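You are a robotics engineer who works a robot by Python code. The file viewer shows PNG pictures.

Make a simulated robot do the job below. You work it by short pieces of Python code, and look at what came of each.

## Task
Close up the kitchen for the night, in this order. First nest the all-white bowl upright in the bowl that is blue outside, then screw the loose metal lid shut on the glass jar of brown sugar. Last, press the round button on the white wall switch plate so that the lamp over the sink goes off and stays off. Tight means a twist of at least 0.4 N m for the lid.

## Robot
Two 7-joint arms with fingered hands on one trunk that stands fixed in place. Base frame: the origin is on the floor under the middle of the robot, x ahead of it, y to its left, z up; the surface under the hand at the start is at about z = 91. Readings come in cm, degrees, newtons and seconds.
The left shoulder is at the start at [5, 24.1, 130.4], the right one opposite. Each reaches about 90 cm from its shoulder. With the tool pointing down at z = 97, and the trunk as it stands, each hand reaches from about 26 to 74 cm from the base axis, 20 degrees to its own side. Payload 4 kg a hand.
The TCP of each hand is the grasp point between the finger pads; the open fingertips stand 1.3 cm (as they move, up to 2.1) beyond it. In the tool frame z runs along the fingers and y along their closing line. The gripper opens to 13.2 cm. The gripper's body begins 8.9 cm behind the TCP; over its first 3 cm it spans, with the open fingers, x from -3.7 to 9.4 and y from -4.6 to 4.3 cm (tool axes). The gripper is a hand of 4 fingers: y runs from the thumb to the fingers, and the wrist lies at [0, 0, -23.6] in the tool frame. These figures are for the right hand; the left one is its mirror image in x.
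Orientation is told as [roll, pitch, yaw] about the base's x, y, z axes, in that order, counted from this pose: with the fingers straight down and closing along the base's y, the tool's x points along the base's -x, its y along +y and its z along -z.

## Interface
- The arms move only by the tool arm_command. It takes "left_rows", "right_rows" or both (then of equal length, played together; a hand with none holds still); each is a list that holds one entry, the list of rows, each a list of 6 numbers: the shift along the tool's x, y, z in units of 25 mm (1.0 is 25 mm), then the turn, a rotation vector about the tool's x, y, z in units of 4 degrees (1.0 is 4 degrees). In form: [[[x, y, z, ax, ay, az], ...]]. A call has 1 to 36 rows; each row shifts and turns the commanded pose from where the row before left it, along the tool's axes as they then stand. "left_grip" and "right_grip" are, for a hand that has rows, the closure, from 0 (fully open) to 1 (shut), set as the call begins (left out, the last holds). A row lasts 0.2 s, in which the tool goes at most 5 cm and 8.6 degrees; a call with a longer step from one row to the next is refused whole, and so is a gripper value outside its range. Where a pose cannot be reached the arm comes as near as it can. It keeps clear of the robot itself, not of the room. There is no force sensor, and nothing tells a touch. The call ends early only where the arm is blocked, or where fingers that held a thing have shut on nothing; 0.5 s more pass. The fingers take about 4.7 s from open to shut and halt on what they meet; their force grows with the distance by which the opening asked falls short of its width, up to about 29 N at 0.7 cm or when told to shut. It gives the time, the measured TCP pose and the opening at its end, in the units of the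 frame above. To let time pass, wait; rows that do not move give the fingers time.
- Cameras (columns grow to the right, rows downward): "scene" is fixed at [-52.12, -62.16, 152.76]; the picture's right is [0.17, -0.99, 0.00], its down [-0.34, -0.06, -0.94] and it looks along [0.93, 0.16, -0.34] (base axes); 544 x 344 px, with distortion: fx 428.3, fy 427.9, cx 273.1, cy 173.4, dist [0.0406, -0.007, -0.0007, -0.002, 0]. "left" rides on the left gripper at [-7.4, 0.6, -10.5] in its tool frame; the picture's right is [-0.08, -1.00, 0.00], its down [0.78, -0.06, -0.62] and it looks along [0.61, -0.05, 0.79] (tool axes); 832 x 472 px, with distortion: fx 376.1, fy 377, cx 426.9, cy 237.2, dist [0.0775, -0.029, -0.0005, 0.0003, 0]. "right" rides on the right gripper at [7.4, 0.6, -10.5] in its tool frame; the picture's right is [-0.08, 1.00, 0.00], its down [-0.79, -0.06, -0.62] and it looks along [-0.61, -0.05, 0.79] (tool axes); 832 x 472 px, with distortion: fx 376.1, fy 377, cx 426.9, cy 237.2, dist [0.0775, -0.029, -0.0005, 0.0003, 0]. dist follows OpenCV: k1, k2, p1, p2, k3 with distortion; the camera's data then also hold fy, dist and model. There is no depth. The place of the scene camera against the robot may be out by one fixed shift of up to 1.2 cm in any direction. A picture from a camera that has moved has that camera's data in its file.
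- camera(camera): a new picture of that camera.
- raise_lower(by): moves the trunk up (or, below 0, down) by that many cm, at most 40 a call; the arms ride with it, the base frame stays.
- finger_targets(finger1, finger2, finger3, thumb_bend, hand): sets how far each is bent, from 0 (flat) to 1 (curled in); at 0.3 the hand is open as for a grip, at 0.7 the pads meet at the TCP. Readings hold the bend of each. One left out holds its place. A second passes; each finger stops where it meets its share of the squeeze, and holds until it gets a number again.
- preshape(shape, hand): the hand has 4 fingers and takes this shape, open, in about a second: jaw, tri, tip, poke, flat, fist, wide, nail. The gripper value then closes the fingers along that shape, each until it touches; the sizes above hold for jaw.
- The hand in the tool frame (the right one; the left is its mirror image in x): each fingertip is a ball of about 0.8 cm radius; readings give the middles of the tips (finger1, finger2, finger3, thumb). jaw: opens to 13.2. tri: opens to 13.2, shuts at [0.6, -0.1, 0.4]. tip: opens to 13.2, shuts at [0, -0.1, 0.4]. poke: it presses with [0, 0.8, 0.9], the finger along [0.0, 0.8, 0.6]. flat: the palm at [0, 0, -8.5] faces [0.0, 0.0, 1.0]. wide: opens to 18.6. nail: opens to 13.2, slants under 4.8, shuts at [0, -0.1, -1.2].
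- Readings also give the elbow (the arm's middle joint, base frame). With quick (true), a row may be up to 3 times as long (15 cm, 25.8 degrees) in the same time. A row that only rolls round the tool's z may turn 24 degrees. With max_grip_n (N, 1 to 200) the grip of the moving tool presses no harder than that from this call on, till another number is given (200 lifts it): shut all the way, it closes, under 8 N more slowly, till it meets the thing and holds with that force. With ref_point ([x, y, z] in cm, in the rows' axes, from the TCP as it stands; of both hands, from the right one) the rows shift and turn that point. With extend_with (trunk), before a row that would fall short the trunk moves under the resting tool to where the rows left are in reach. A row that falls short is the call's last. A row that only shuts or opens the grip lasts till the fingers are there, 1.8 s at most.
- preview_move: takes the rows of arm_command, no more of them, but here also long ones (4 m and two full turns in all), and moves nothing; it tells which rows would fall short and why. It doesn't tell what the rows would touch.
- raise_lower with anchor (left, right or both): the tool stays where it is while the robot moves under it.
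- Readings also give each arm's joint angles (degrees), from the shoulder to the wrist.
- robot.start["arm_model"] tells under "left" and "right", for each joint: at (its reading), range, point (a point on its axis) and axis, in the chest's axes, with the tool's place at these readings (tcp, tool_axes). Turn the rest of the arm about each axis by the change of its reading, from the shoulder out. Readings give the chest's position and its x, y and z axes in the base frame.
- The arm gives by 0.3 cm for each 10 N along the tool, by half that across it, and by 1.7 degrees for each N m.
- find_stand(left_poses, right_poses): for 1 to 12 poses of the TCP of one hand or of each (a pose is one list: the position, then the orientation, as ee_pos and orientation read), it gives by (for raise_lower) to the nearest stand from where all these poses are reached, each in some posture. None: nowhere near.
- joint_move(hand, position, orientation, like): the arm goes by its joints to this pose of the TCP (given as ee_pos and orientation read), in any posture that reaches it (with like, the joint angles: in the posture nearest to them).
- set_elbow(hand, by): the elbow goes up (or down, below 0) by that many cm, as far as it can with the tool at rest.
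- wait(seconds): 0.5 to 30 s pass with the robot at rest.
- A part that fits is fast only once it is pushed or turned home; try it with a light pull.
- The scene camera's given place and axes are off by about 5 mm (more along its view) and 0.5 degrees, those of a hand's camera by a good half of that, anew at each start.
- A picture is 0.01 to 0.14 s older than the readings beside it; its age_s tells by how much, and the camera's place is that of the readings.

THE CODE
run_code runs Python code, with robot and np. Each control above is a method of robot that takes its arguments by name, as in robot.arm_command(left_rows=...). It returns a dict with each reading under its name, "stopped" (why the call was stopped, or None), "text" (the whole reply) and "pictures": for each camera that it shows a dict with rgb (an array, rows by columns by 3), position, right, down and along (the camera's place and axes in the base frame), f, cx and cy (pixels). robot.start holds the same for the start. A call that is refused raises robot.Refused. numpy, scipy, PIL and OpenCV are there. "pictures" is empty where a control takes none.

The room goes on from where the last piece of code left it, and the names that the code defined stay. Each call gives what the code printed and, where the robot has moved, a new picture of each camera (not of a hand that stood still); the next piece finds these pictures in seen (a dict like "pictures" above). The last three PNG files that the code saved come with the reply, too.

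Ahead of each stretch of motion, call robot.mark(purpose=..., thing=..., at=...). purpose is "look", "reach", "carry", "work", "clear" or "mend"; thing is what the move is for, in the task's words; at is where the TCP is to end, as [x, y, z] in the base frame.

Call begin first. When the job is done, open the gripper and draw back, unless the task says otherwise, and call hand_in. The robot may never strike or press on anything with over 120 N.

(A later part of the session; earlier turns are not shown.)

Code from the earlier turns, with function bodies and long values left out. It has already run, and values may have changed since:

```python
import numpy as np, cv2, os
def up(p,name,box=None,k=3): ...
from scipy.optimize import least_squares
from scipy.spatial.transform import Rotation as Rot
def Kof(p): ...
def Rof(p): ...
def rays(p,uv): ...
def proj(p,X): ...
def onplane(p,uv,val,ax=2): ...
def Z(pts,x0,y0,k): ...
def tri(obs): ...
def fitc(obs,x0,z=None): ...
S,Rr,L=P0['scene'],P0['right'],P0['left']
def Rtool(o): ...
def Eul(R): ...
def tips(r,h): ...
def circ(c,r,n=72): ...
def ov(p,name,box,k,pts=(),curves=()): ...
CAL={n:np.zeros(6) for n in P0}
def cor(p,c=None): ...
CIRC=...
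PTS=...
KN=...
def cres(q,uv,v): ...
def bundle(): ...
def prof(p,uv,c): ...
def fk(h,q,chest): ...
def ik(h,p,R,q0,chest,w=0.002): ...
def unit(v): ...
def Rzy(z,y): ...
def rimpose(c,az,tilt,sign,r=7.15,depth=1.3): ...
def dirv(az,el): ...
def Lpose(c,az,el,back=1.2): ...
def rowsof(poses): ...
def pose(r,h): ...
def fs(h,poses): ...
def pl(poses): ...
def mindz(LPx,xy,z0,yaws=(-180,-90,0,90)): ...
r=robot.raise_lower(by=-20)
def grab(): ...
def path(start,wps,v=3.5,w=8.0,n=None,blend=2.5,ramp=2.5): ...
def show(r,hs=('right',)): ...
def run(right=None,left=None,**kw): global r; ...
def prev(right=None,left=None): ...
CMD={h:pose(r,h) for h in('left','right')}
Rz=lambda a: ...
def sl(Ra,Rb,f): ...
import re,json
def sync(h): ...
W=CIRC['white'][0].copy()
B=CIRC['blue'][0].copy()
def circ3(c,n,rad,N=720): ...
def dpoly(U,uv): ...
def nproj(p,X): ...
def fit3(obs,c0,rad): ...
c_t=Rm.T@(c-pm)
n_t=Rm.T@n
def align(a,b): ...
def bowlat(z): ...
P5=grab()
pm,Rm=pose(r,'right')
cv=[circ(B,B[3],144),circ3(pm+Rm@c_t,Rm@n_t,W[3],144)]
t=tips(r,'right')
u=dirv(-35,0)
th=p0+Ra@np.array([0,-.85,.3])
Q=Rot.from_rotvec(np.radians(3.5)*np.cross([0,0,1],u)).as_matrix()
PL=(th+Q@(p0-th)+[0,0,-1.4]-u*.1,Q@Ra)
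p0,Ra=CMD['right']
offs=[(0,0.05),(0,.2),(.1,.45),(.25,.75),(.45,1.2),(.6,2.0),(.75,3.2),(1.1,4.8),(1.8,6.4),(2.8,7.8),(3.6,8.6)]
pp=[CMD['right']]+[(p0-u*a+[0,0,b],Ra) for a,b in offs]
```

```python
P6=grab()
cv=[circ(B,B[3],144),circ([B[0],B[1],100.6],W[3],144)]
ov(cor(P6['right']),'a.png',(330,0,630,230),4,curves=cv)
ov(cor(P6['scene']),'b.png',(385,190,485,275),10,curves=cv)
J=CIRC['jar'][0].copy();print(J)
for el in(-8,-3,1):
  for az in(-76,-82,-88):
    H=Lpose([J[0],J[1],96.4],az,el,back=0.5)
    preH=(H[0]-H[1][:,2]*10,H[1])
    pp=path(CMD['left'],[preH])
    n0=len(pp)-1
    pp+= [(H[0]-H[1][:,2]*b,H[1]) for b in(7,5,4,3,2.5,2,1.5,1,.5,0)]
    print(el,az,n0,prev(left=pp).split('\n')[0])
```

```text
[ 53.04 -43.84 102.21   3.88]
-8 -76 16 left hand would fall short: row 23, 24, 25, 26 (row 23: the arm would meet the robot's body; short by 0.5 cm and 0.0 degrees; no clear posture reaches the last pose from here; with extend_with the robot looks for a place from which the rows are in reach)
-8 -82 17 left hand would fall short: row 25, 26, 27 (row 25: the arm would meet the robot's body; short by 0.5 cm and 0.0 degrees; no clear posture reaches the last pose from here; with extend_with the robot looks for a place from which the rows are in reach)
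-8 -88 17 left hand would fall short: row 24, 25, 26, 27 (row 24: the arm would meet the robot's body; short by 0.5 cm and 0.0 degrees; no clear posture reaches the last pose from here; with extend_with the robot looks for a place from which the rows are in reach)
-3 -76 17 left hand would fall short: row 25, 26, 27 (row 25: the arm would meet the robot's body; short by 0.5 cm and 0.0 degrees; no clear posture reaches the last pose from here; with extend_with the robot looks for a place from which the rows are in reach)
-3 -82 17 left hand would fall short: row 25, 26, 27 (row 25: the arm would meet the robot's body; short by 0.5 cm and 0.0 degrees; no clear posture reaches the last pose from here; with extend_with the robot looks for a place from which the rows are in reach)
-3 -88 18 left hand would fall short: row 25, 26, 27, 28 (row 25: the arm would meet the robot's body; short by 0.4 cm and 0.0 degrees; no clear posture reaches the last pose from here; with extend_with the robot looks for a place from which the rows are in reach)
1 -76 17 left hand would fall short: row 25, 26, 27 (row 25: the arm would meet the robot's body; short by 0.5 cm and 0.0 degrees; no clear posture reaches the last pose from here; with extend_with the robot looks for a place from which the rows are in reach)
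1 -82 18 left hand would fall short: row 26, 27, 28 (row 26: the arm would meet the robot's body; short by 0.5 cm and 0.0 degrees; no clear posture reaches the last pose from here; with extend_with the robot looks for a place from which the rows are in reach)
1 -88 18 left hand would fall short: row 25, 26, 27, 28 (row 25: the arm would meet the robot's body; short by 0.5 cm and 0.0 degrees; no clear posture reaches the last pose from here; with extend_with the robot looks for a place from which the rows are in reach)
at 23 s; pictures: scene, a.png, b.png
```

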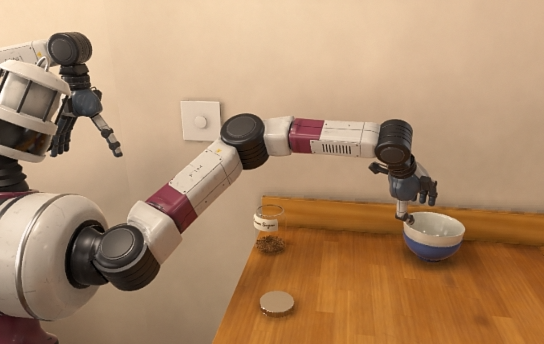

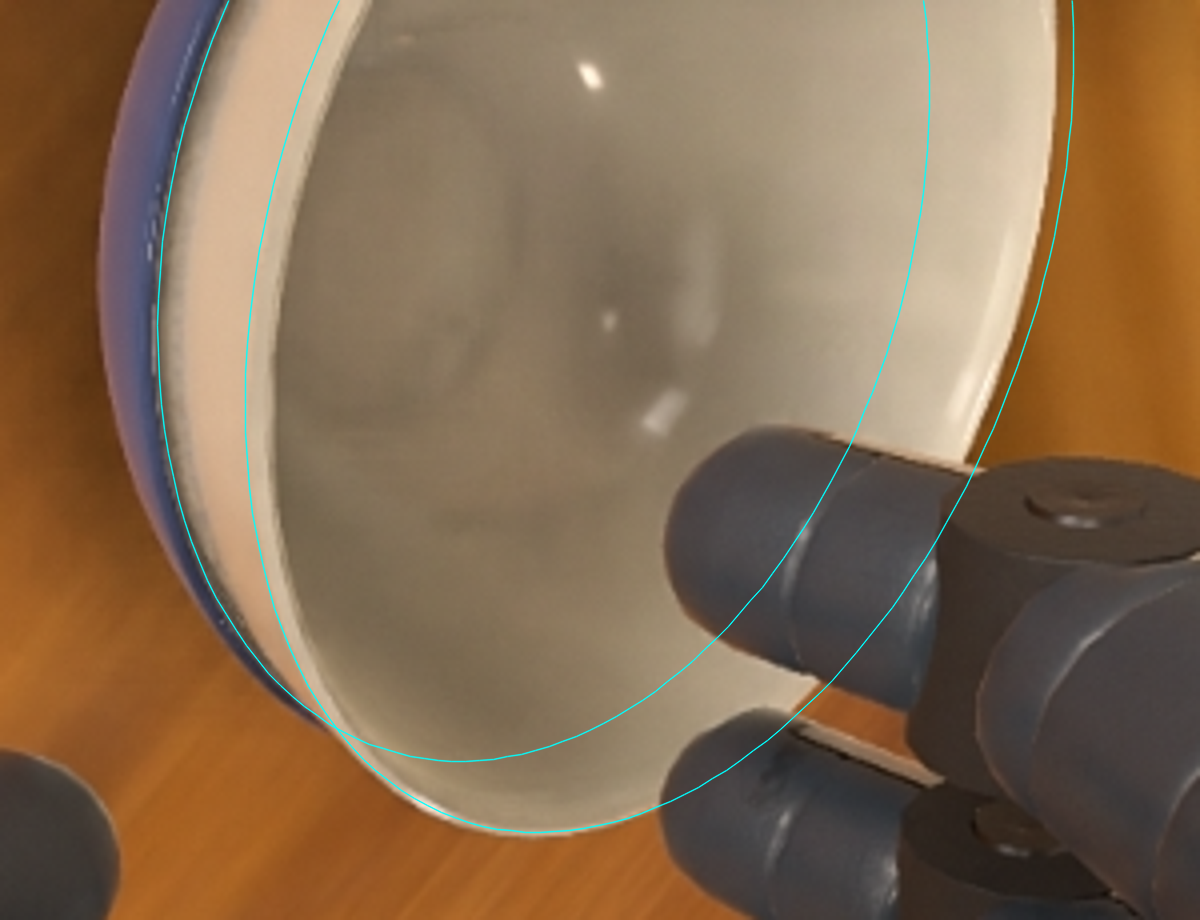

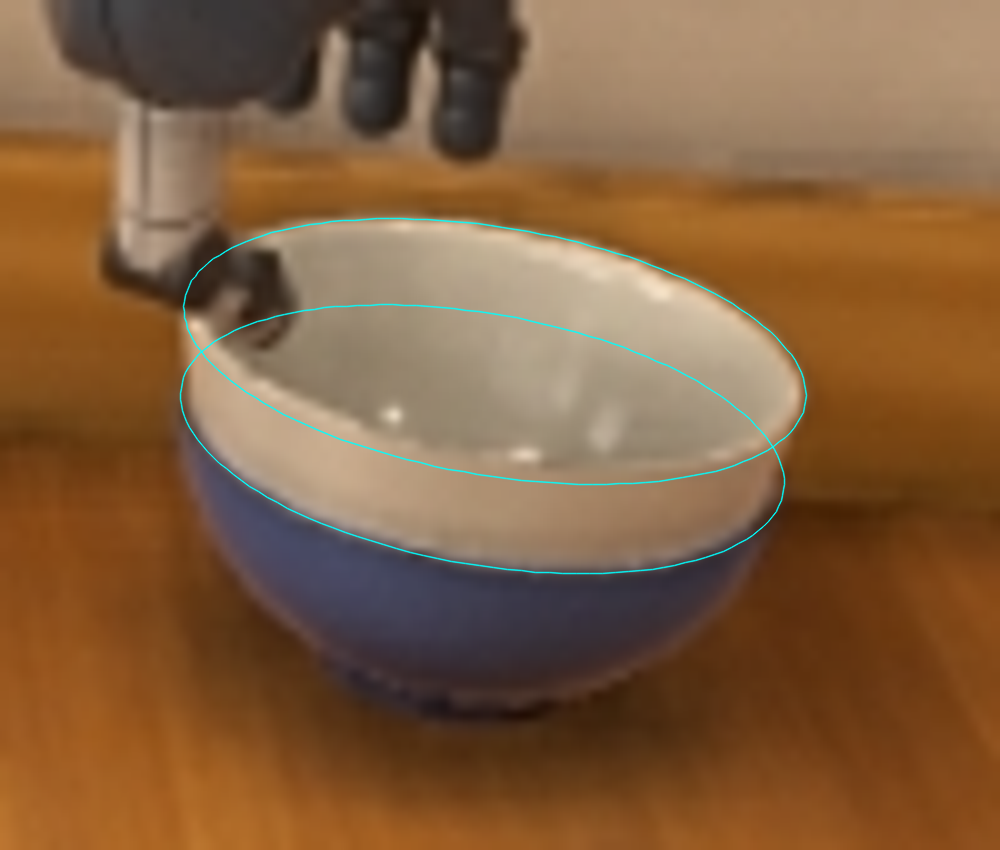

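```python
def short(t):
    m=re.search(r'short by ([\d.]+) cm and ([\d.]+)',t);return (float(m.group(1)),float(m.group(2))) if m else (0,0)
for zz in(95.5,97):
 for el in(-10,-6,-2,2):
  o=[]
  for az in(-76,-80,-84,-88):
    H=Lpose([J[0],J[1],zz],az,el,back=0.5)
    pp=path(CMD['left'],[(H[0]-H[1][:,2]*10,H[1])])+[(H[0]-H[1][:,2]*b,H[1]) for b in(7,5,3,0)]
    o.append(short(prev(left=pp)))
  print(zz,el,o)
for b in(.5,.9,1.3,1.7):
    H=Lpose([J[0],J[1],96.4],-83,-2,back=b)
    print(b,prev(left=[CMD['left'],H]).split('\n')[0],fs('left',[H]),[robot.find_stand(left_poses=pl([H]),right_poses=[[J[0],J[1],102.3,0,0,yaw]])['by'] for yaw in(-180,-90,0,90)])
print(r['text'])
```

```text
95.5 -10 [(2.2, 0.0), (2.0, 0.0), (2.0, 0.0), (2.6, 0.0)]
95.5 -6 [(1.9, 0.0), (1.6, 0.0), (1.6, 0.0), (2.0, 0.0)]
95.5 -2 [(1.7, 0.0), (1.6, 0.0), (1.6, 0.0), (2.0, 0.0)]
95.5 2 [(1.9, 0.0), (1.9, 0.0), (2.0, 0.0), (2.3, 0.0)]
97 -10 [(2.2, 0.0), (1.9, 0.0), (2.0, 0.0), (2.5, 0.0)]
97 -6 [(1.9, 0.0), (1.5, 0.0), (1.6, 0.0), (2.0, 0.0)]
97 -2 [(1.7, 0.0), (1.5, 0.0), (1.5, 0.0), (1.9, 0.0)]
97 2 [(1.7, 0.0), (1.6, 0.0), (1.9, 0.0), (2.1, 0.0)]
0.5 left hand would fall short: row 1 (row 1: the arm would meet the robot's body; short by 1.6 cm and 4.0 degrees; no clear posture reaches the last pose from here; with extend_with the robot looks for a place from which the rows are in reach) None [None, None, None, None]
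0.9 left hand would fall short: row 1 (row 1: the arm would meet the robot's body; short by 1.2 cm and 3.0 degrees; no clear posture reaches the last pose from here; with extend_with the robot looks for a place from which the rows are in reach) None [None, None, None, None]
1.3 left hand would fall short: row 1 (row 1: the arm would meet the robot's body; short by 0.7 cm and 2.0 degrees; the last pose is in reach with the trunk moved by -5.0 cm; with extend_with the robot looks for a place from which the rows are in reach) -10.0 [None, None, None, None]
1.7 every row is in reach -10.0 [None, None, None, None]
t: 22.7
left_ee_pos: [38.91, -1.79, 121.71]
left_orientation: [-0.1, 0.1, 0.1]
left_grip_width: 13.19
left_shape: jaw
left_bend: [0.3, 0.3, 0.3, 0.3]
left_fingertips: [[-2.3, 7.4, 0.5], [-0.02, 7.36, 0.52], [2.34, 7.42, 0.5], [-0.04, -7.62, 0.35]]
left_joint angles: [160.0, 12.2, 91.5, 89.6, 142.0, 100.8, -6.4]
left_elbow: [33.66, 28.18, 136.79]
right_ee_pos: [46.47, -80.81, 108.36]
right_orientation: [34.6, -0.7, -125.1]
right_grip_width: 4.48
right_shape: jaw
right_bend: [0.57, 0.57, 0.56, 0.56]
right_fingertips: [[2.35, 3.07, 0.54], [0.06, 3.08, 0.54], [-2.35, 3.04, 0.5], [0.04, -3.13, 0.44]]
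right_joint angles: [139.8, 24.9, -95.6, 72.4, -88.6, 75.7, 112.0]
right_elbow: [37.88, -41.01, 125.85]
right joints allow a turn about the tool's z of: [60.0, -280.0]
trunk travel left (down, up): [-11.5, 23.6]
chest position: [10.93, 0.07, 110.4]
chest axes: [[0.9527, 0.0, -0.3038], [0.0, 1.0, 0.0], [0.3038, 0.0, 0.9527]]
at 23 s; pictures: scene
```

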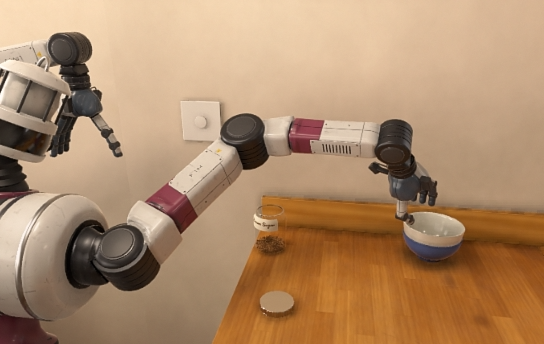

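```python
LID=CIRC['lid'][0].copy()
def down(p,yaw): return np.array(p,float),Rtool([0,0,yaw])
H=Lpose([J[0],J[1],96.2],-82,-3,back=2.1)
preH=(H[0]-H[1][:,2]*10,H[1])
pr=path(CMD['right'],[down([37,-66,107],-30),down([LID[0],LID[1],99],65)],n=14)
plf=path(CMD['left'],[preH],n=14)
pr+=[down([LID[0],LID[1],92.3],65),down([LID[0]+3,LID[1],104],90),down([42,-46,106],150),down([J[0],J[1],105],205),down([J[0],J[1],102.3],205)]
plf+=[(H[0]-H[1][:,2]*5,H[1]),H,H,H,H]
for y in range(175,-120,-30): pr.append(down([J[0],J[1],102.2],y));plf.append(H)
print(len(pr),prev(pr,plf))
print([robot.find_stand(left_poses=pl([H]),right_poses=[[J[0],J[1],102.3,0,0,yaw]])['by'] for yaw in(-180,-90,0,90)])
```

```text
30 every row is in reach
left fingertips at the last pose, as now bent (base frame): [[60.2, -41.3, 98.5], [60.2, -41.2, 96.2], [60.2, -41.1, 93.9], [45.3, -43.2, 96.2]]
right fingertips at the last pose, as now bent (base frame): [[56.2, -41.8, 101.7], [56.0, -44.1, 101.7], [55.8, -46.4, 101.7], [49.9, -43.6, 101.8]]
[0.0, 0.0, 0.0, 0.0]
at 23 s; pictures: scene
```

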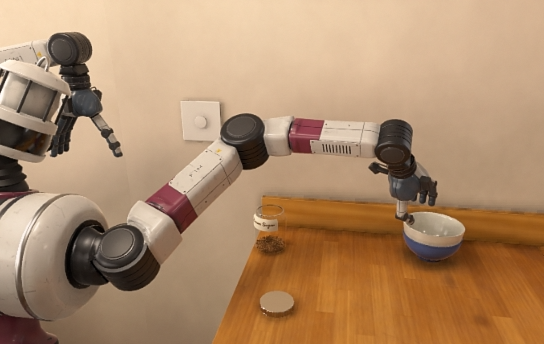

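```python
H=Lpose([J[0],J[1],96.0],-82,-3,back=2.0)
preH=(H[0]-H[1][:,2]*11+[0,0,2.0],H[1])
pr=path(CMD['right'],[down([36.5,-65,107],-30),down([LID[0],LID[1],99],65)])
plf=path(CMD['left'],[preH],n=len(pr)-1)
t=prev(pr,plf);print(len(pr),t)
if t.startswith('every'):
    robot.mark(purpose='reach',thing='metal lid (right hand) and glass jar (left hand)',at=[float(LID[0]),float(LID[1]),92.3])
    run(pr,plf,right_grip=0.2,left_grip=0.0)
```

```text
28 every row is in reach
left fingertips at the last pose, as now bent (base frame): [[58.7, -30.6, 100.9], [58.7, -30.4, 98.6], [58.6, -30.3, 96.3], [43.8, -32.4, 98.6]]
right fingertips at the last pose, as now bent (base frame): [[23.5, -50.9, 98.5], [24.5, -48.8, 98.5], [25.4, -46.7, 98.5], [30.1, -51.4, 98.6]]
t 28.6 stopped None chest [10.9, 0.08, 110.43]
right [ 27.16 -50.17  99.08] [-0.3, 0.1, 65.0] err [-0.06 -0.14  0.08] [-0.22 -0.23  0.  ] 
  w 10.46 [0.38, 0.38, 0.38, 0.39] [[2.26, 6.14, 0.54], [-0.01, 5.96, 0.54], [-2.27, 6.0, 0.51], [-0.01, -6.18, 0.33]] 
  q [153.8, -8.4, -87.1, 132.6, -129.1, 64.4, -88.7] elbow [36.76, -22.27, 134.48]
left [ 51.12 -31.    98.7 ] [-2.0, -87.1, -79.9] err [-0.11 -0.01  0.02] [-0.11  0.09  0.1 ] 
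  w 13.2 [0.3, 0.3, 0.3, 0.3] [[-2.3, 7.4, 0.5], [-0.02, 7.36, 0.52], [2.34, 7.42, 0.5], [-0.04, -7.62, 0.35]] 
  q [93.9, 5.1, 87.9, 97.0, -6.3, 10.5, -7.2] elbow [46.26, 24.17, 101.26]
at 29 s; pictures: scene, right, left
```

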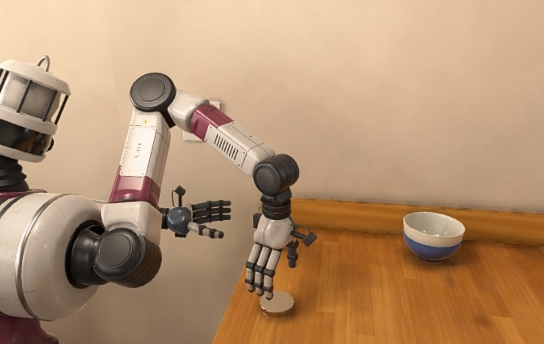

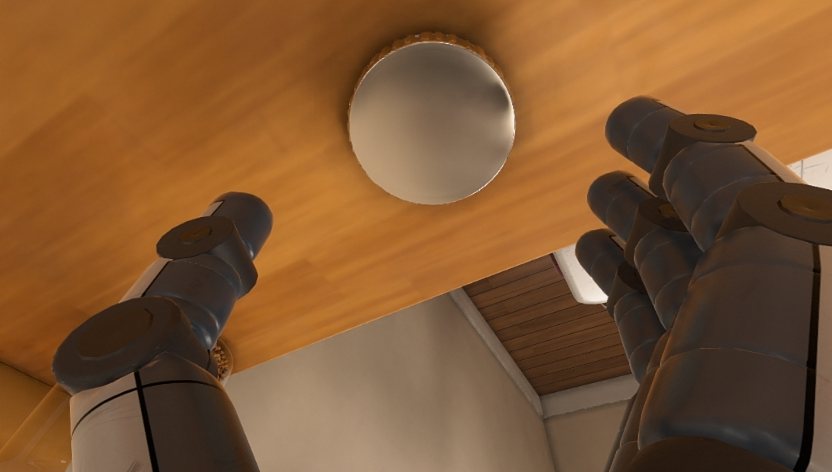

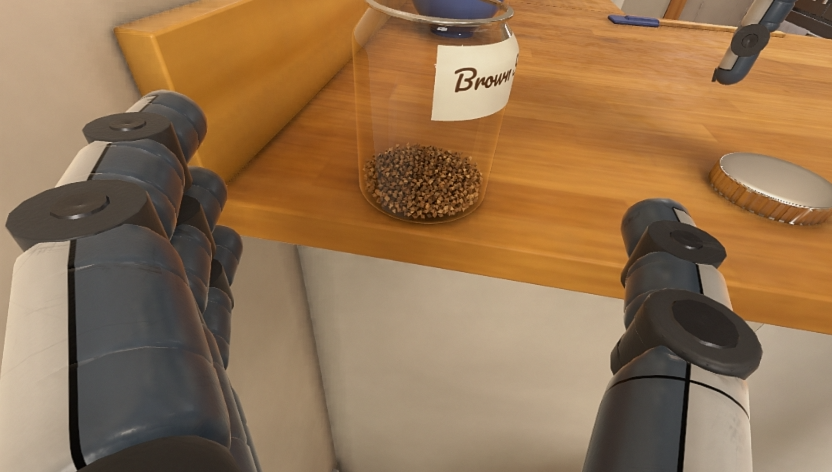

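```python
P7=grab();r7=r
cv=[circ(LID,LID[3],144)]
up(P7['right'],'a.png',(330,15,535,220),5)
ov(cor(P7['left']),'b.png',(335,0,535,235),5,curves=[circ(J,J[3],144),circ([J[0],J[1],90.9],4.3,144)])
up(P7['left'],'c.png',(695,135,832,240),8)
```

```text
at 29 s; pictures: a.png, b.png, c.png
```

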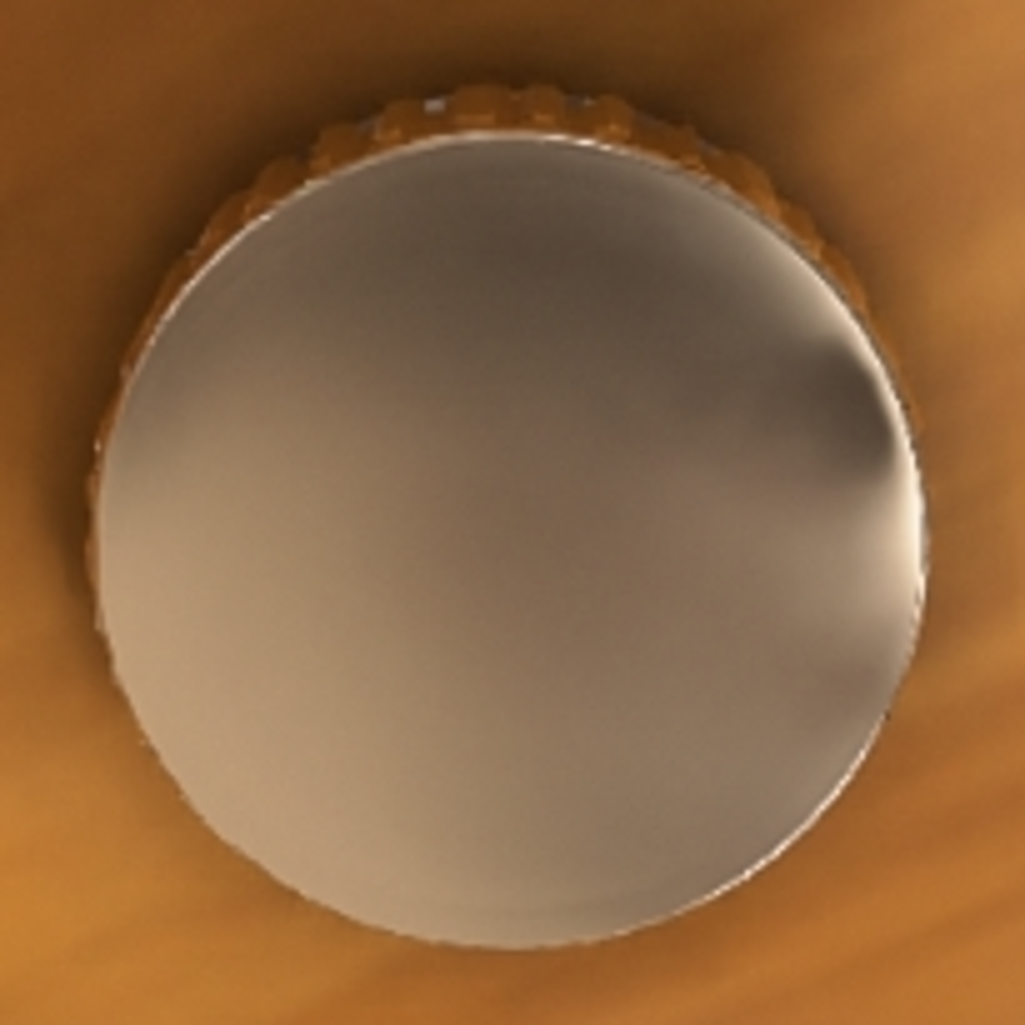

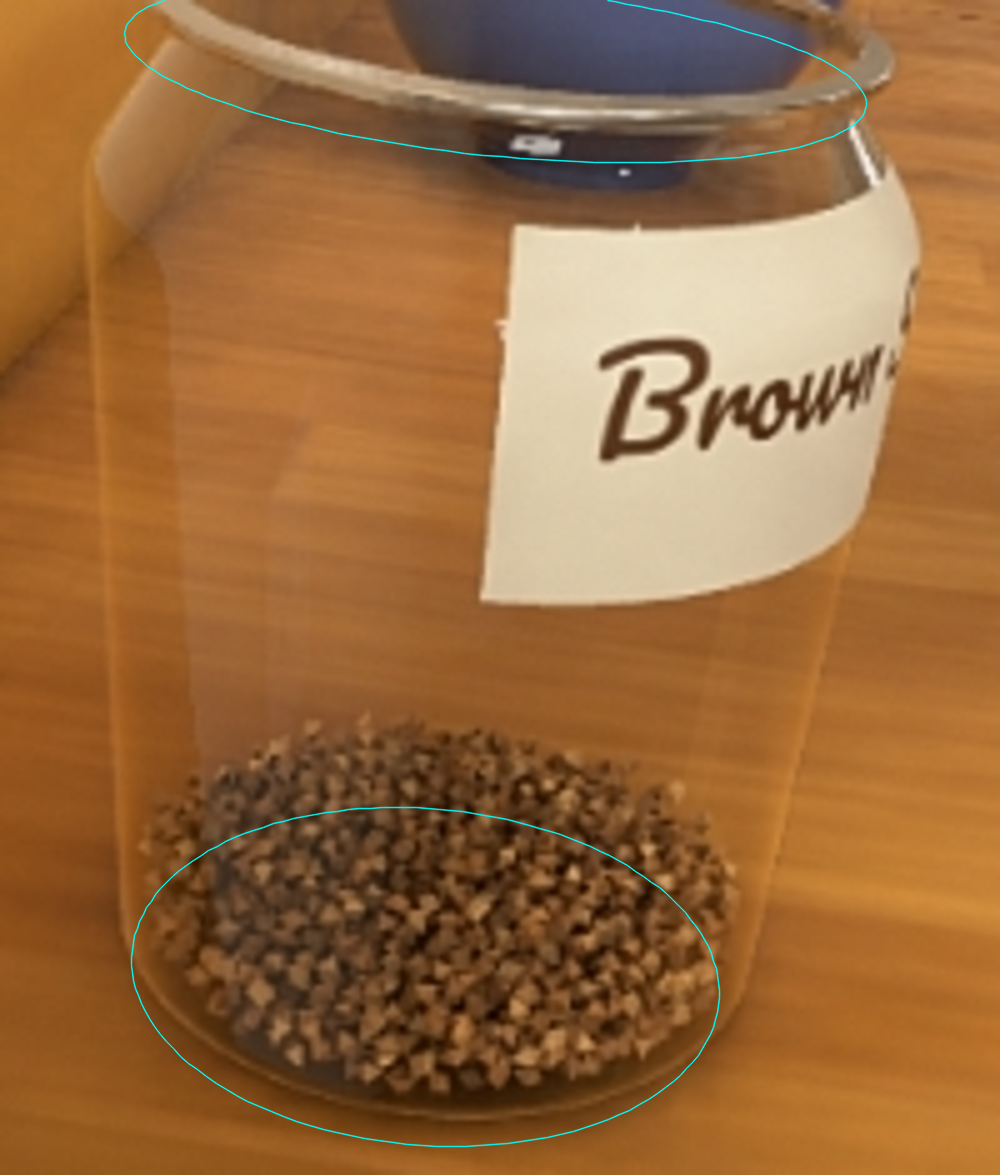

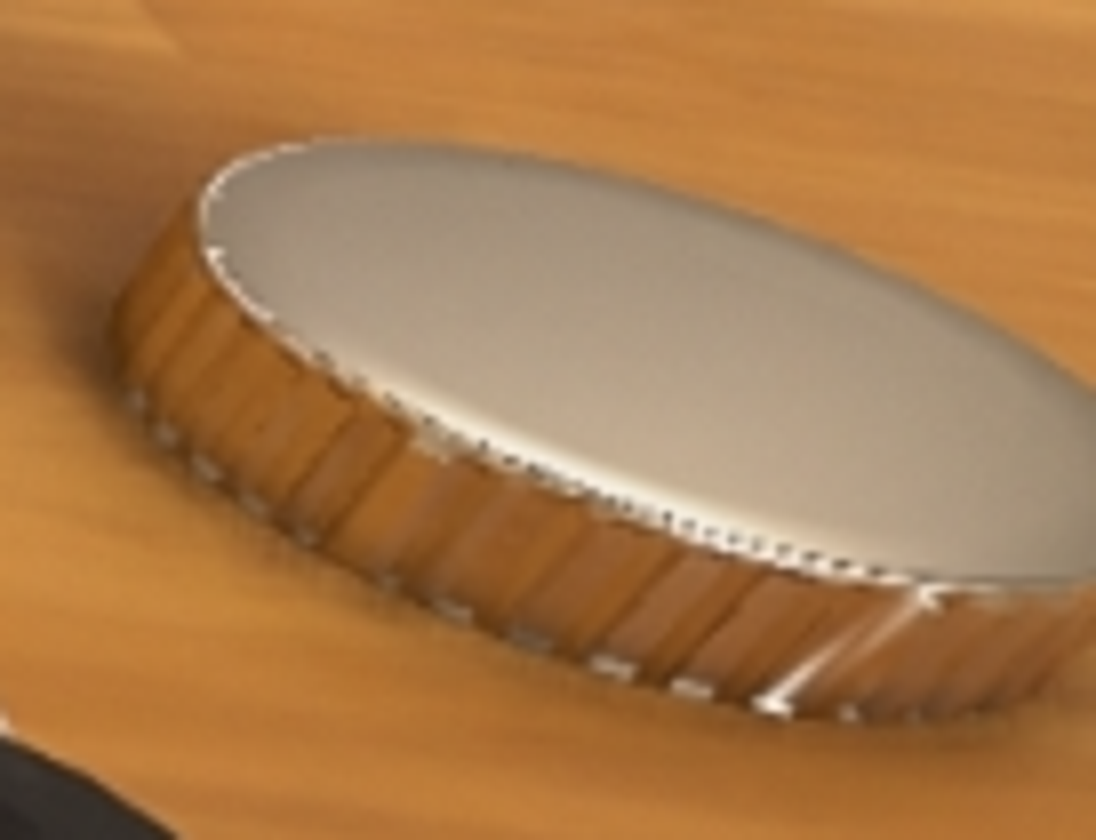

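```python
ov(cor(P7['left']),'a.png',(90,0,290,290),4,np.r_[tips(r,'left'),[PTS[k][0] for k in('bs1','bs2','cc')]])
ov(cor(P7['left']),'b.png',(600,0,800,290),4,np.r_[tips(r,'left'),tips(r,'right')])
ov(cor(P7['scene']),'c.png',(150,170,330,330),7,np.r_[tips(r,'left'),tips(r,'right')])
```

```text
at 29 s; pictures: a.png, b.png, c.png
```

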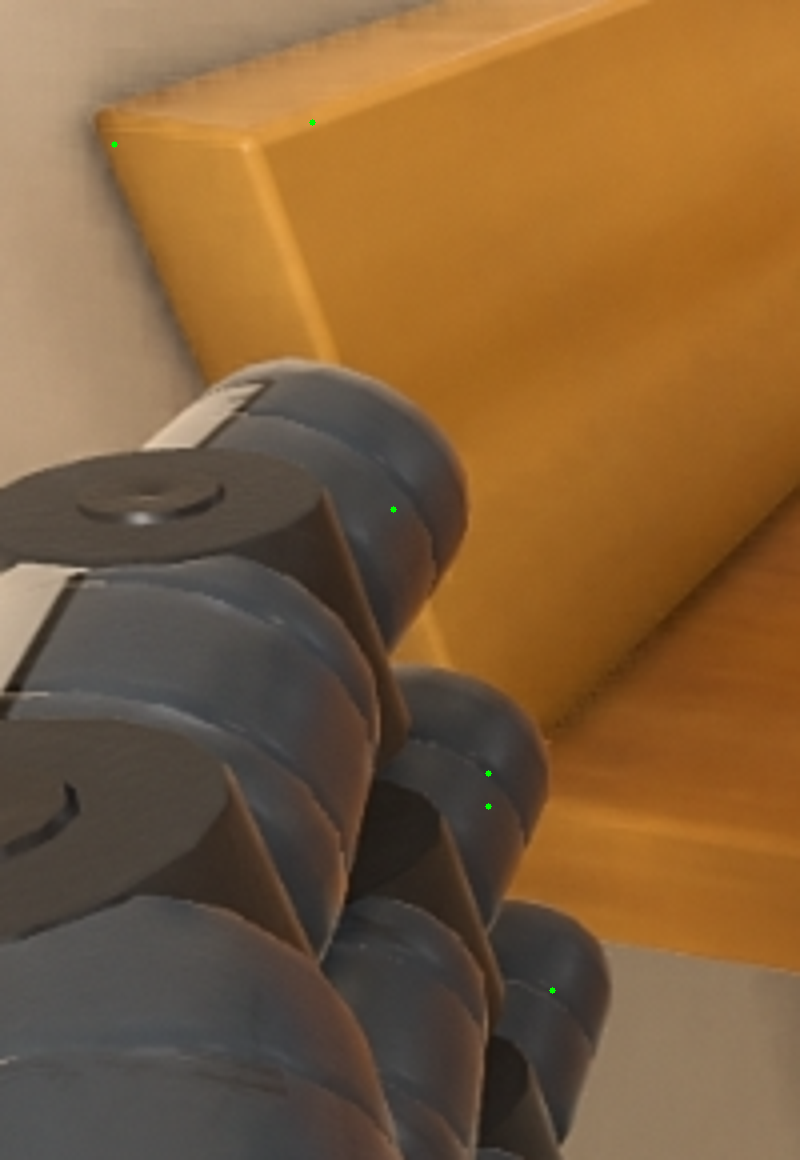

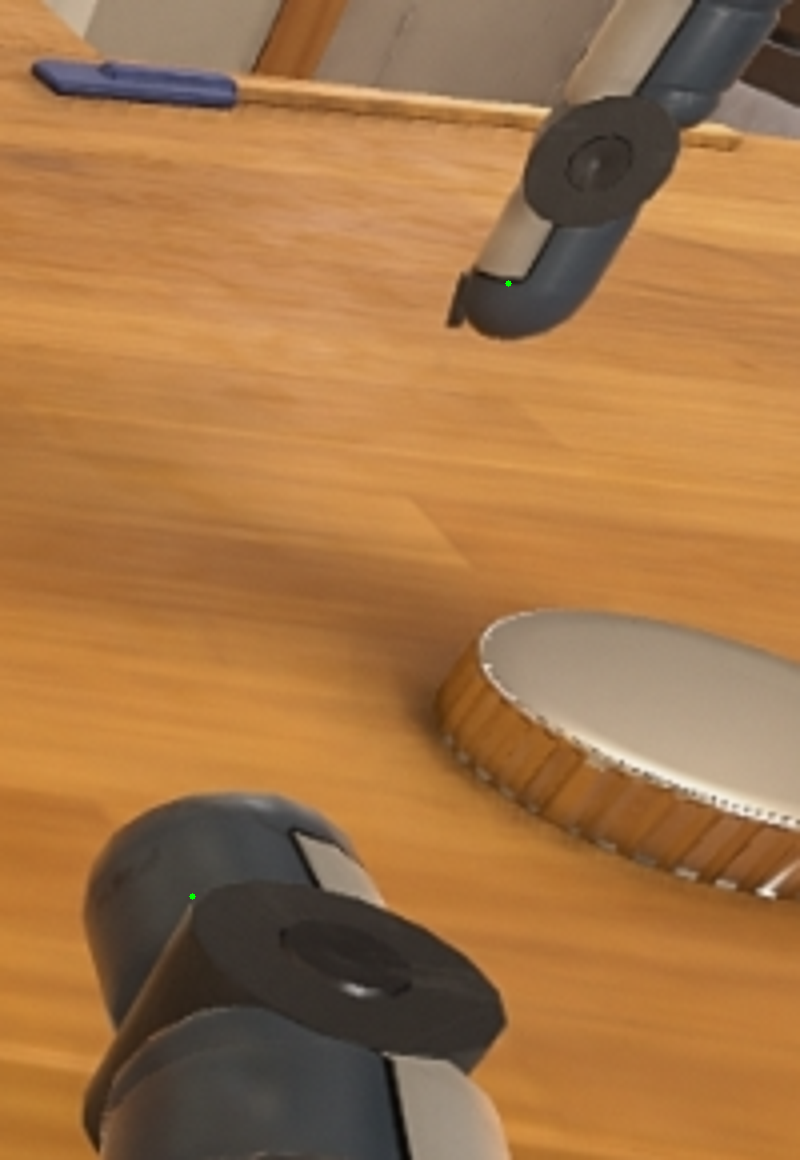

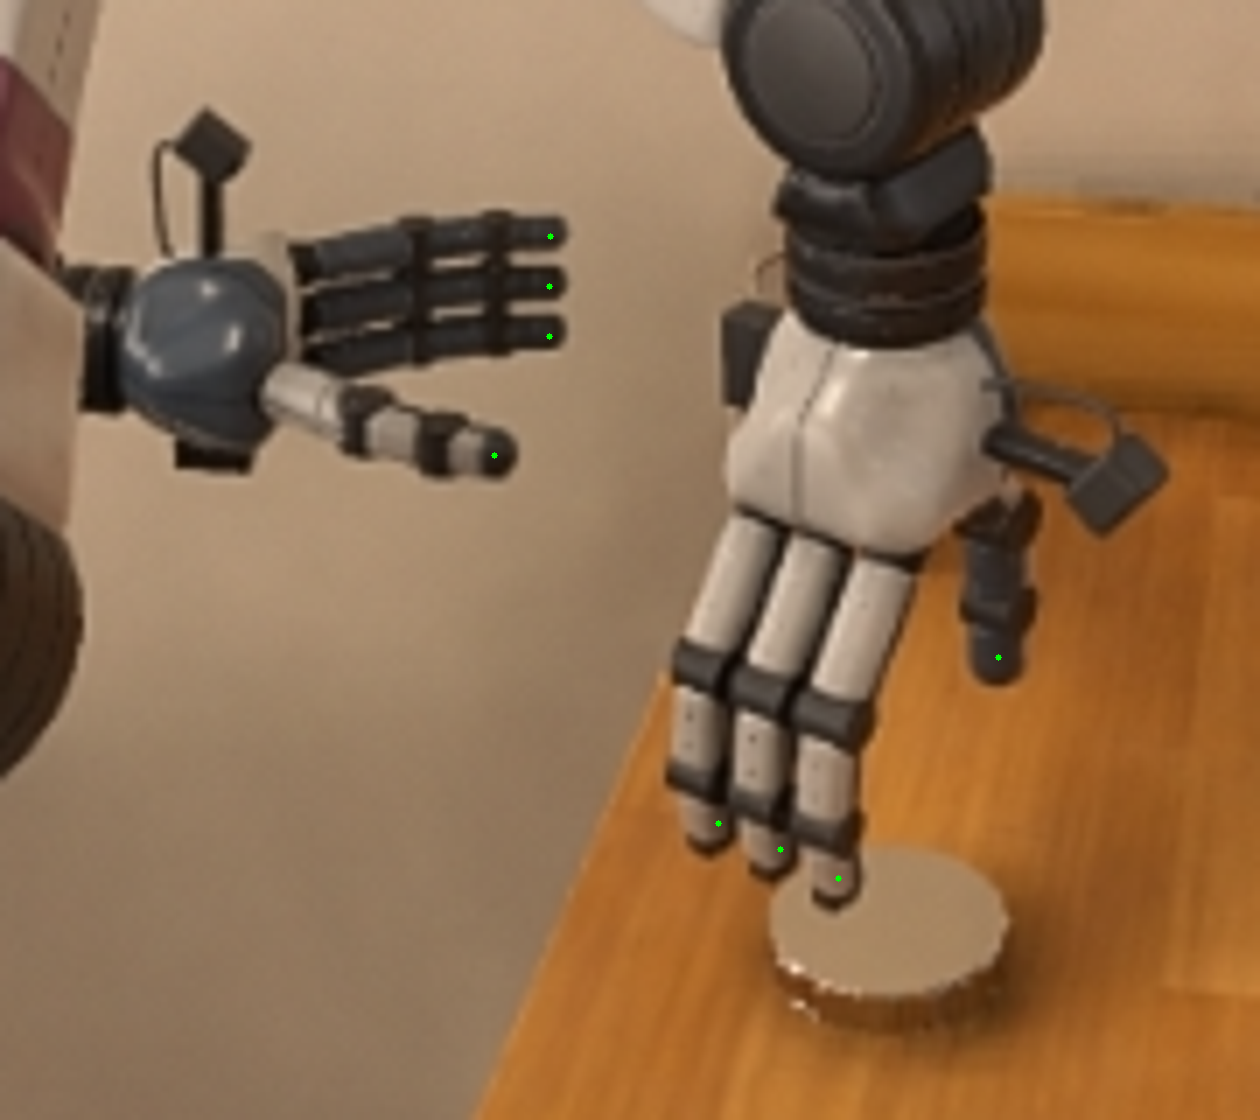

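```python
R7,L7=P7['right'],P7['left']
CIRC['lid'][1].append((R7,Z([(97,540),(125,395),(200,272),(320,178),(430,138),(520,131),(640,150),(760,212),(860,330),(912,440),(927,560),(895,700),(820,820),(720,897),(600,940),(500,948),(380,928),(260,868),(165,770),(112,655)],330,15,5)))
CIRC['lid'][1].append((L7,Z([(199,215),(225,172),(300,142),(400,138),(550,160),(700,197),(850,255),(1000,332),(1090,392),(1050,588),(900,588),(750,563),(600,513),(450,447),(330,372),(235,293)],695,135,8)))
CIRC['lidb']=[[27.2,-50,90.9,3.9],[(L7,Z([(108,345),(135,410),(205,483),(305,548),(450,622),(610,678),(770,714),(920,722)],695,135,8)),(R7,Z([(185,260),(270,168),(400,100),(490,85),(610,96),(740,160),(850,270)],330,15,5)),(S,Z([(300,1248),(420,1275),(540,1243)],235,190,10))]]
CIRC['jar'][1].append((L7,Z([(175,12),(250,57),(350,84),(500,110),(640,118),(760,111),(850,94),(893,60),(850,20)],335,0,5)))
PTS['bs1'][1].append((L7,Z([(247,142)],90,0,4)));PTS['bs2'][1].append((L7,Z([(98,118)],90,0,4)))
KN.append((L7,Z([(519,283)],600,0,4),tips(r,'right')[[3]]))
KN.append((P7['scene'],Z([(548,232),(547,283),(546,332),(494,453),(996,660)],150,170,7),np.r_[tips(r,'left'),tips(r,'right')[[3]]]))
NU={}
def corn(p): return cor(p,CAL[p['name']]+NU.get(id(p),0))
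def bundle():
    cn=list(CAL);kn=list(CIRC);pn=list(PTS)
    pics={id(p):p for n in kn for p,_ in CIRC[n][1]};pics.update({id(p):p for n in pn for p,_ in PTS[n][1]});pics.update({id(p):p for p,_,_ in KN})
    hn=[i for i,p in pics.items() if p['name']!='scene']
    x0=np.concatenate([CAL[n] for n in cn]+[CIRC[n][0] for n in kn]+[PTS[n][0] for n in pn]+[NU.get(i,np.zeros(6)) for i in hn])
    def un(x):
        c={n:x[6*i:6*i+6] for i,n in enumerate(cn)};o=18
        k={n:x[o+4*i:o+4*i+4] for i,n in enumerate(kn)};o+=4*len(kn)
        pt={n:x[o+3*i:o+3*i+3] for i,n in enumerate(pn)};o+=3*len(pn)
        return c,k,pt,{n:x[o+6*i:o+6*i+6] for i,n in enumerate(hn)}
    def res(x):
        c,k,pt,nu=un(x);r=[];q={i:cor(p,c[p['name']]+nu.get(i,0)) for i,p in pics.items()}
        for n in cn: r.append(c[n]/([.9,.9,1.1,.5,.5,.5] if n=='scene' else [.25,.25,.35,.3,.3,.3]))
        for i in hn: r.append(nu[i]/[.05,.05,.05,.1,.1,.1])
        for n in kn:
            for p,uv in CIRC[n][1]: r.append(cres(q[id(p)],uv,k[n])/.7)
        for n in pn:
            for p,uv in PTS[n][1]: r.append((proj(q[id(p)],pt[n])-uv).ravel()/1.2)
        for p,uv,X in KN: r.append((proj(q[id(p)],X)-uv).ravel()/(.7 if p['name']=='scene' else 2))
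        return np.concatenate(r)
    o=least_squares(res,x0);c,k,pt,nu=un(o.x);NU.update(nu)
    sd=un(np.sqrt(np.diag(np.linalg.inv(o.jac.T@o.jac))))
    for n in cn: CAL[n]=c[n];print(n,c[n],sd[0][n])
    for n in kn: CIRC[n][0]=k[n];print(n,k[n],sd[1][n],[round(float(np.sqrt(np.mean(cres(corn(p),uv,k[n])**2))),2) for p,uv in CIRC[n][1]])
    for n in pn: PTS[n][0]=pt[n];print(n,pt[n],sd[2][n])
    print('rms',np.sqrt(np.mean(o.fun**2)),'max nu',np.abs(list(nu.values())).max(0))
bundle()
J=CIRC['jar'][0].copy();LID=CIRC['lid'][0].copy()
q=corn(L7)
for uv in Z([(160,50),(88,170),(88,300),(102,600),(120,900),(765,920),(830,620),(920,250),(855,125)],335,0,5):
    dd=rays(q,uv)[0];t=(J[:2]-q['position'][:2])@dd[:2]/(dd[:2]@dd[:2]);X=q['position']+t*dd;print('jar side',X[2].round(2),np.linalg.norm(X[:2]-J[:2]).round(2))
```

```text
scene [ 0.7   0.55 -0.15 -0.23  0.21  0.34] [0.25 0.24 0.14 0.13 0.14 0.07]
right [ 0.06  0.09  0.45  0.03 -0.24 -0.27] [0.05 0.08 0.08 0.12 0.11 0.14]
left [-0.07 -0.09  0.3  -0.63 -0.02 -0.26] [0.13 0.12 0.13 0.18 0.13 0.17]
white [ 33.95 -79.14  99.27   7.65] [0.08 0.08 0.11 0.03] [0.35, 0.38, 0.39, 0.64]
blue [ 55.05 -87.33  97.93   7.46] [0.16 0.12 0.13 0.04] [0.3, 0.49, 0.41, 0.22]
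jar [ 52.84 -43.95 102.38   3.84] [0.09 0.07 0.08 0.02] [0.33, 0.51, 0.32, 0.65]
lid [ 26.87 -49.97  92.49   3.8 ] [0.06 0.05 0.07 0.02] [0.34, 0.34, 0.56, 0.47]
lidb [ 26.84 -50.02  91.05   3.83] [0.06 0.06 0.08 0.04] [0.14, 0.31, 0.34]
bs1 [ 65.68 -39.09 100.28] [0.2  0.12 0.12]
bs2 [ 67.48 -39.08 100.29] [0.21 0.13 0.13]
cc [ 65.83 -39.13  90.94] [0.94 0.32 1.15]
lab1 [ 49.3  -46.71  98.18] [0.3  0.12 0.46]
lab2 [ 49.73 -46.38 101.49] [0.31 0.12 0.44]
rms 0.5724765193782844 max nu [0.01 0.02 0.03 0.1  0.03 0.06]
jar side 101.83 3.71
jar side 100.74 4.49
jar side 99.48 4.56
jar side 96.06 4.58
jar side 91.73 4.54
jar side 92.4 4.53
jar side 96.71 4.48
jar side 100.81 4.52
jar side 101.82 3.58
at 29 s; pictures: none, as the robot has not moved
```

```python
for zz in(96,96.8):
 for el in(-5,-3,-1):
  o=[]
  for az in(-79,-82,-85):
    oo=[]
    for b in(2.1,1.9,1.7,0.5):
        H=Lpose([J[0],J[1],zz],az,el,back=b)
        pp=path(CMD['left'],[(H[0]-H[1][:,2]*5,H[1]),H],n=10,v=1.6)
        oo.append(short(prev(left=pp))[0])
    o.append(oo)
  print(zz,el,o)
```

```text
96 -5 [[0, 0, 0, 1.3], [0, 0, 0, 1.3], [0, 0, 0, 1.2]]
96 -3 [[0, 0, 0, 1.2], [0, 0, 0, 1.3], [0, 0, 0, 1.3]]
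96 -1 [[0, 0, 0.3, 1.3], [0, 0, 0.3, 1.3], [0, 0, 0.3, 1.3]]
96.8 -5 [[0, 0, 0, 1.2], [0, 0, 0, 1.2], [0, 0, 0, 1.2]]
96.8 -3 [[0, 0, 0, 1.2], [0, 0, 0, 1.2], [0, 0, 0, 1.2]]
96.8 -1 [[0, 0, 0, 1.2], [0, 0, 0, 1.2], [0, 0, 0, 1.2]]
at 29 s; pictures: scene
```

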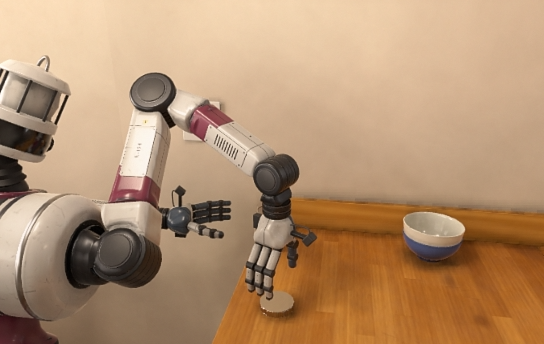

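```python
H=Lpose([J[0],J[1],96.4],-82,-4,back=1.8)
H=(H[0]+H[1][:,1]*0.05,H[1])
GL=down([LID[0],LID[1]+0.03,92.48],65)
plf=path(CMD['left'],[(H[0]-H[1][:,2]*5,H[1]),H],n=11,v=1.6)
pr=path(CMD['right'],[GL],n=11,v=1.0)
t=prev(pr,plf);print(t)
if t.startswith('every'):
    robot.mark(purpose='reach',thing='metal lid (right hand) and glass jar (left hand)',at=[float(x) for x in GL[0]])
    run(pr,plf,right_grip=0.27,left_grip=0.17)
    P8=grab()
    ov(cor(P8['right']),'a.png',(150,60,750,400),2,tips(r,'right'),curves=[circ(LID,LID[3])])
    ov(cor(P8['left']),'b.png',(150,0,750,400),2,tips(r,'left'),curves=[circ([J[0],J[1],z],4.53) for z in(91.8,96.4)])
```

```text
every row is in reach
left fingertips at the last pose, as now bent (base frame): [[60.1, -41.8, 98.8], [60.0, -41.6, 96.5], [60.0, -41.5, 94.2], [45.2, -43.6, 96.5]]
right fingertips at the last pose, as now bent (base frame): [[20.3, -49.5, 92.0], [21.4, -47.4, 92.0], [22.4, -45.4, 92.0], [32.5, -52.6, 92.1]]
t 31.1 stopped None chest [10.91, 0.07, 110.42]
right [ 26.88 -49.99  92.49] [-0.2, 0.1, 65.0] err [ 0.01 -0.05  0.01] [-0.18 -0.14  0.  ] 
  w 9.41 [0.41, 0.41, 0.41, 0.42] [[2.3, 5.61, 0.49], [-0.06, 5.63, 0.51], [-2.27, 5.58, 0.57], [-0.03, -5.68, 0.38]] 
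  q [151.6, -2.5, -78.9, 136.9, -118.7, 54.5, -95.5] elbow [37.65, -25.61, 133.4]
left [ 52.72 -41.83  96.59] [-2.6, -86.0, -79.4] err [0.09 0.34 0.06] [-0.03  0.18  0.01] 
  w 10.73 [0.37, 0.37, 0.37, 0.37] [[-2.27, 6.19, 0.43], [-0.04, 6.23, 0.47], [2.31, 6.17, 0.56], [-0.01, -6.34, 0.4]] 
  q [91.9, -14.3, 87.7, 70.6, -7.3, 3.7, -7.2] elbow [44.28, 12.69, 101.09]
at 31 s; pictures: scene, right, left, a.png, b.png
```

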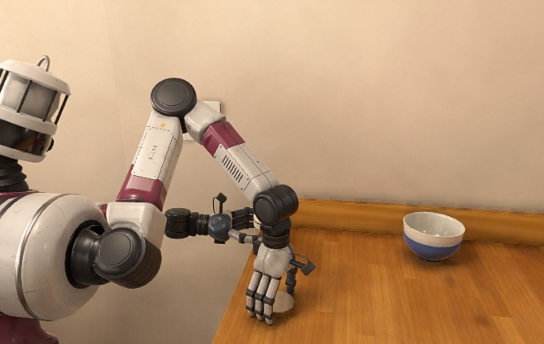

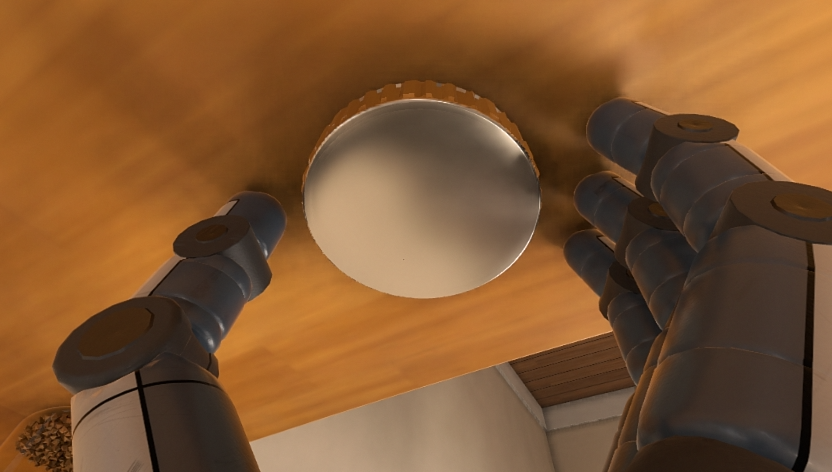

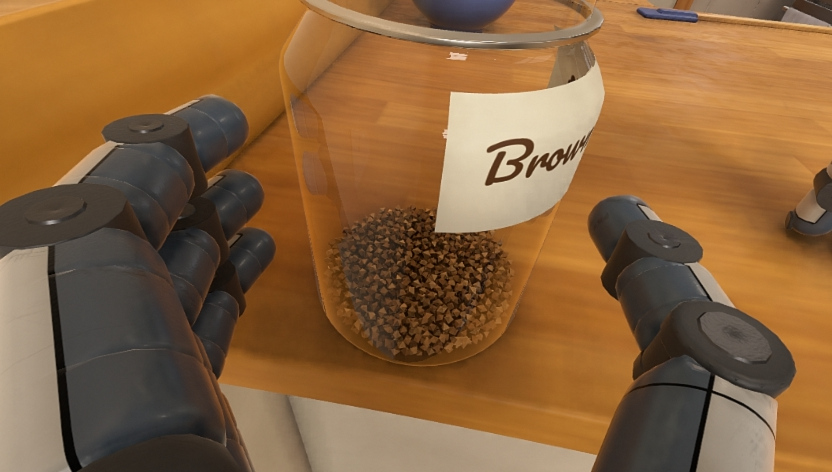

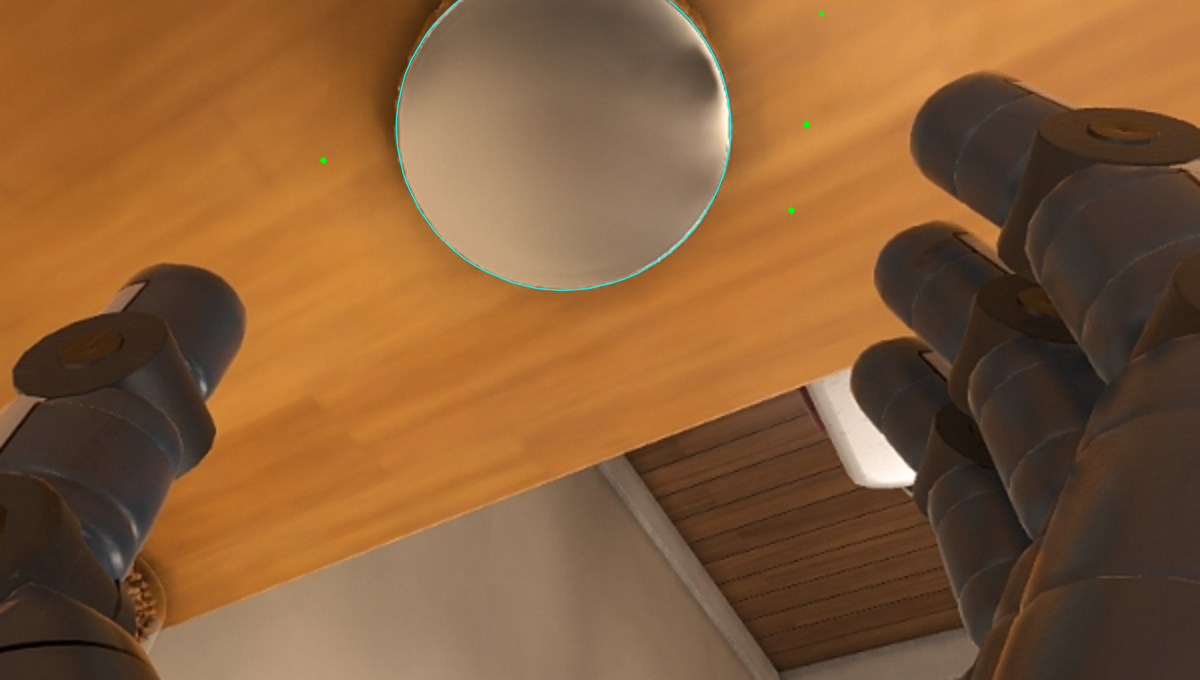

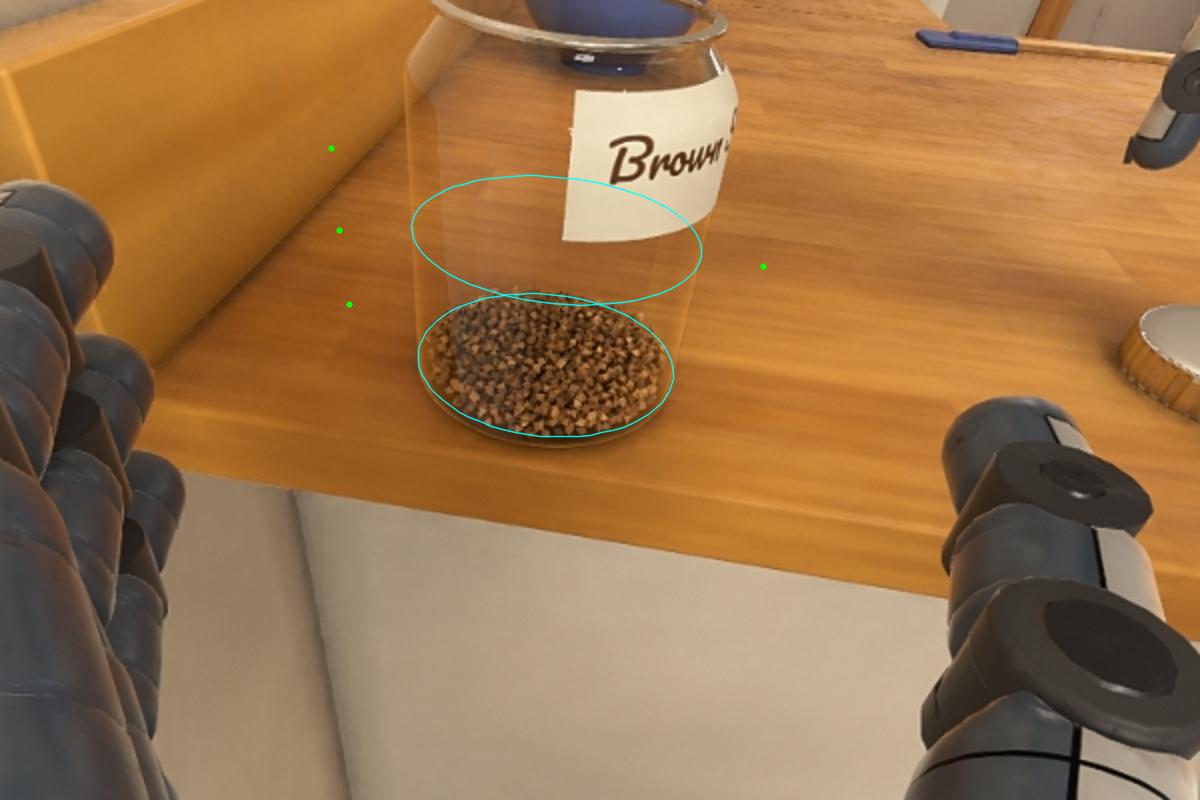

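```python
P8=grab();r8=r
sync('left')
robot.mark(purpose='reach',thing='glass jar of brown sugar',at=[float(x) for x in CMD['left'][0]])
run(left=[CMD['left']]*2,left_grip=1.0)
robot.mark(purpose='reach',thing='metal lid',at=[float(x) for x in GL[0]])
run([CMD['right']]*2,right_grip=1.0,max_grip_n=15);
show(r,['left'])
```

```text
sync left [ 52.6  -41.88  96.53] [ -0.   -85.99 -81.99] was [ 52.63 -42.17  96.53] [  0. -86. -82.]
t 33.2 stopped None chest [10.91, 0.08, 110.42]
left [ 52.69 -41.79  96.59] [-1.9, -86.0, -79.9] err [0.09 0.09 0.06] [-0.03  0.13  0.2 ] 
  w 7.27 [0.48, 0.49, 0.49, 0.47] [[-2.33, 4.39, 0.45], [0.0, 4.33, 0.54], [2.28, 4.19, 0.5], [0.01, -4.94, 0.45]] 
  q [91.9, -14.2, 87.7, 70.8, -7.3, 3.8, -7.3] elbow [43.97, 12.63, 100.82]
t 35.7 stopped None chest [10.91, 0.08, 110.42]
right [ 26.89 -49.98  92.51] [-0.3, 0.1, 64.8] err [ 0.02 -0.04  0.03] [-0.22 -0.23 -0.2 ] 
  w 6.65 [0.54, 0.49, 0.54, 0.48] [[2.27, 3.39, 0.53], [-0.13, 4.2, 0.47], [-2.32, 3.53, 0.51], [0.0, -4.7, 0.42]] 
  q [151.6, -2.6, -79.0, 136.9, -118.7, 54.5, -95.5] elbow [37.65, -25.61, 133.4]
t 35.7 stopped None chest [10.91, 0.08, 110.42]
left [ 52.69 -41.79  96.59] [-1.9, -86.1, -80.1] err [0.09 0.09 0.06] [-0.13  0.11 -0.  ] 
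  w 7.27 [0.49, 0.49, 0.49, 0.47] [[-2.26, 4.31, 0.56], [0.0, 4.33, 0.54], [2.28, 4.19, 0.5], [0.01, -4.94, 0.45]] 
  q [91.9, -14.2, 87.7, 70.8, -7.3, 3.8, -7.3] elbow [43.97, 12.63, 100.82]
at 36 s; pictures: scene, right, left
```

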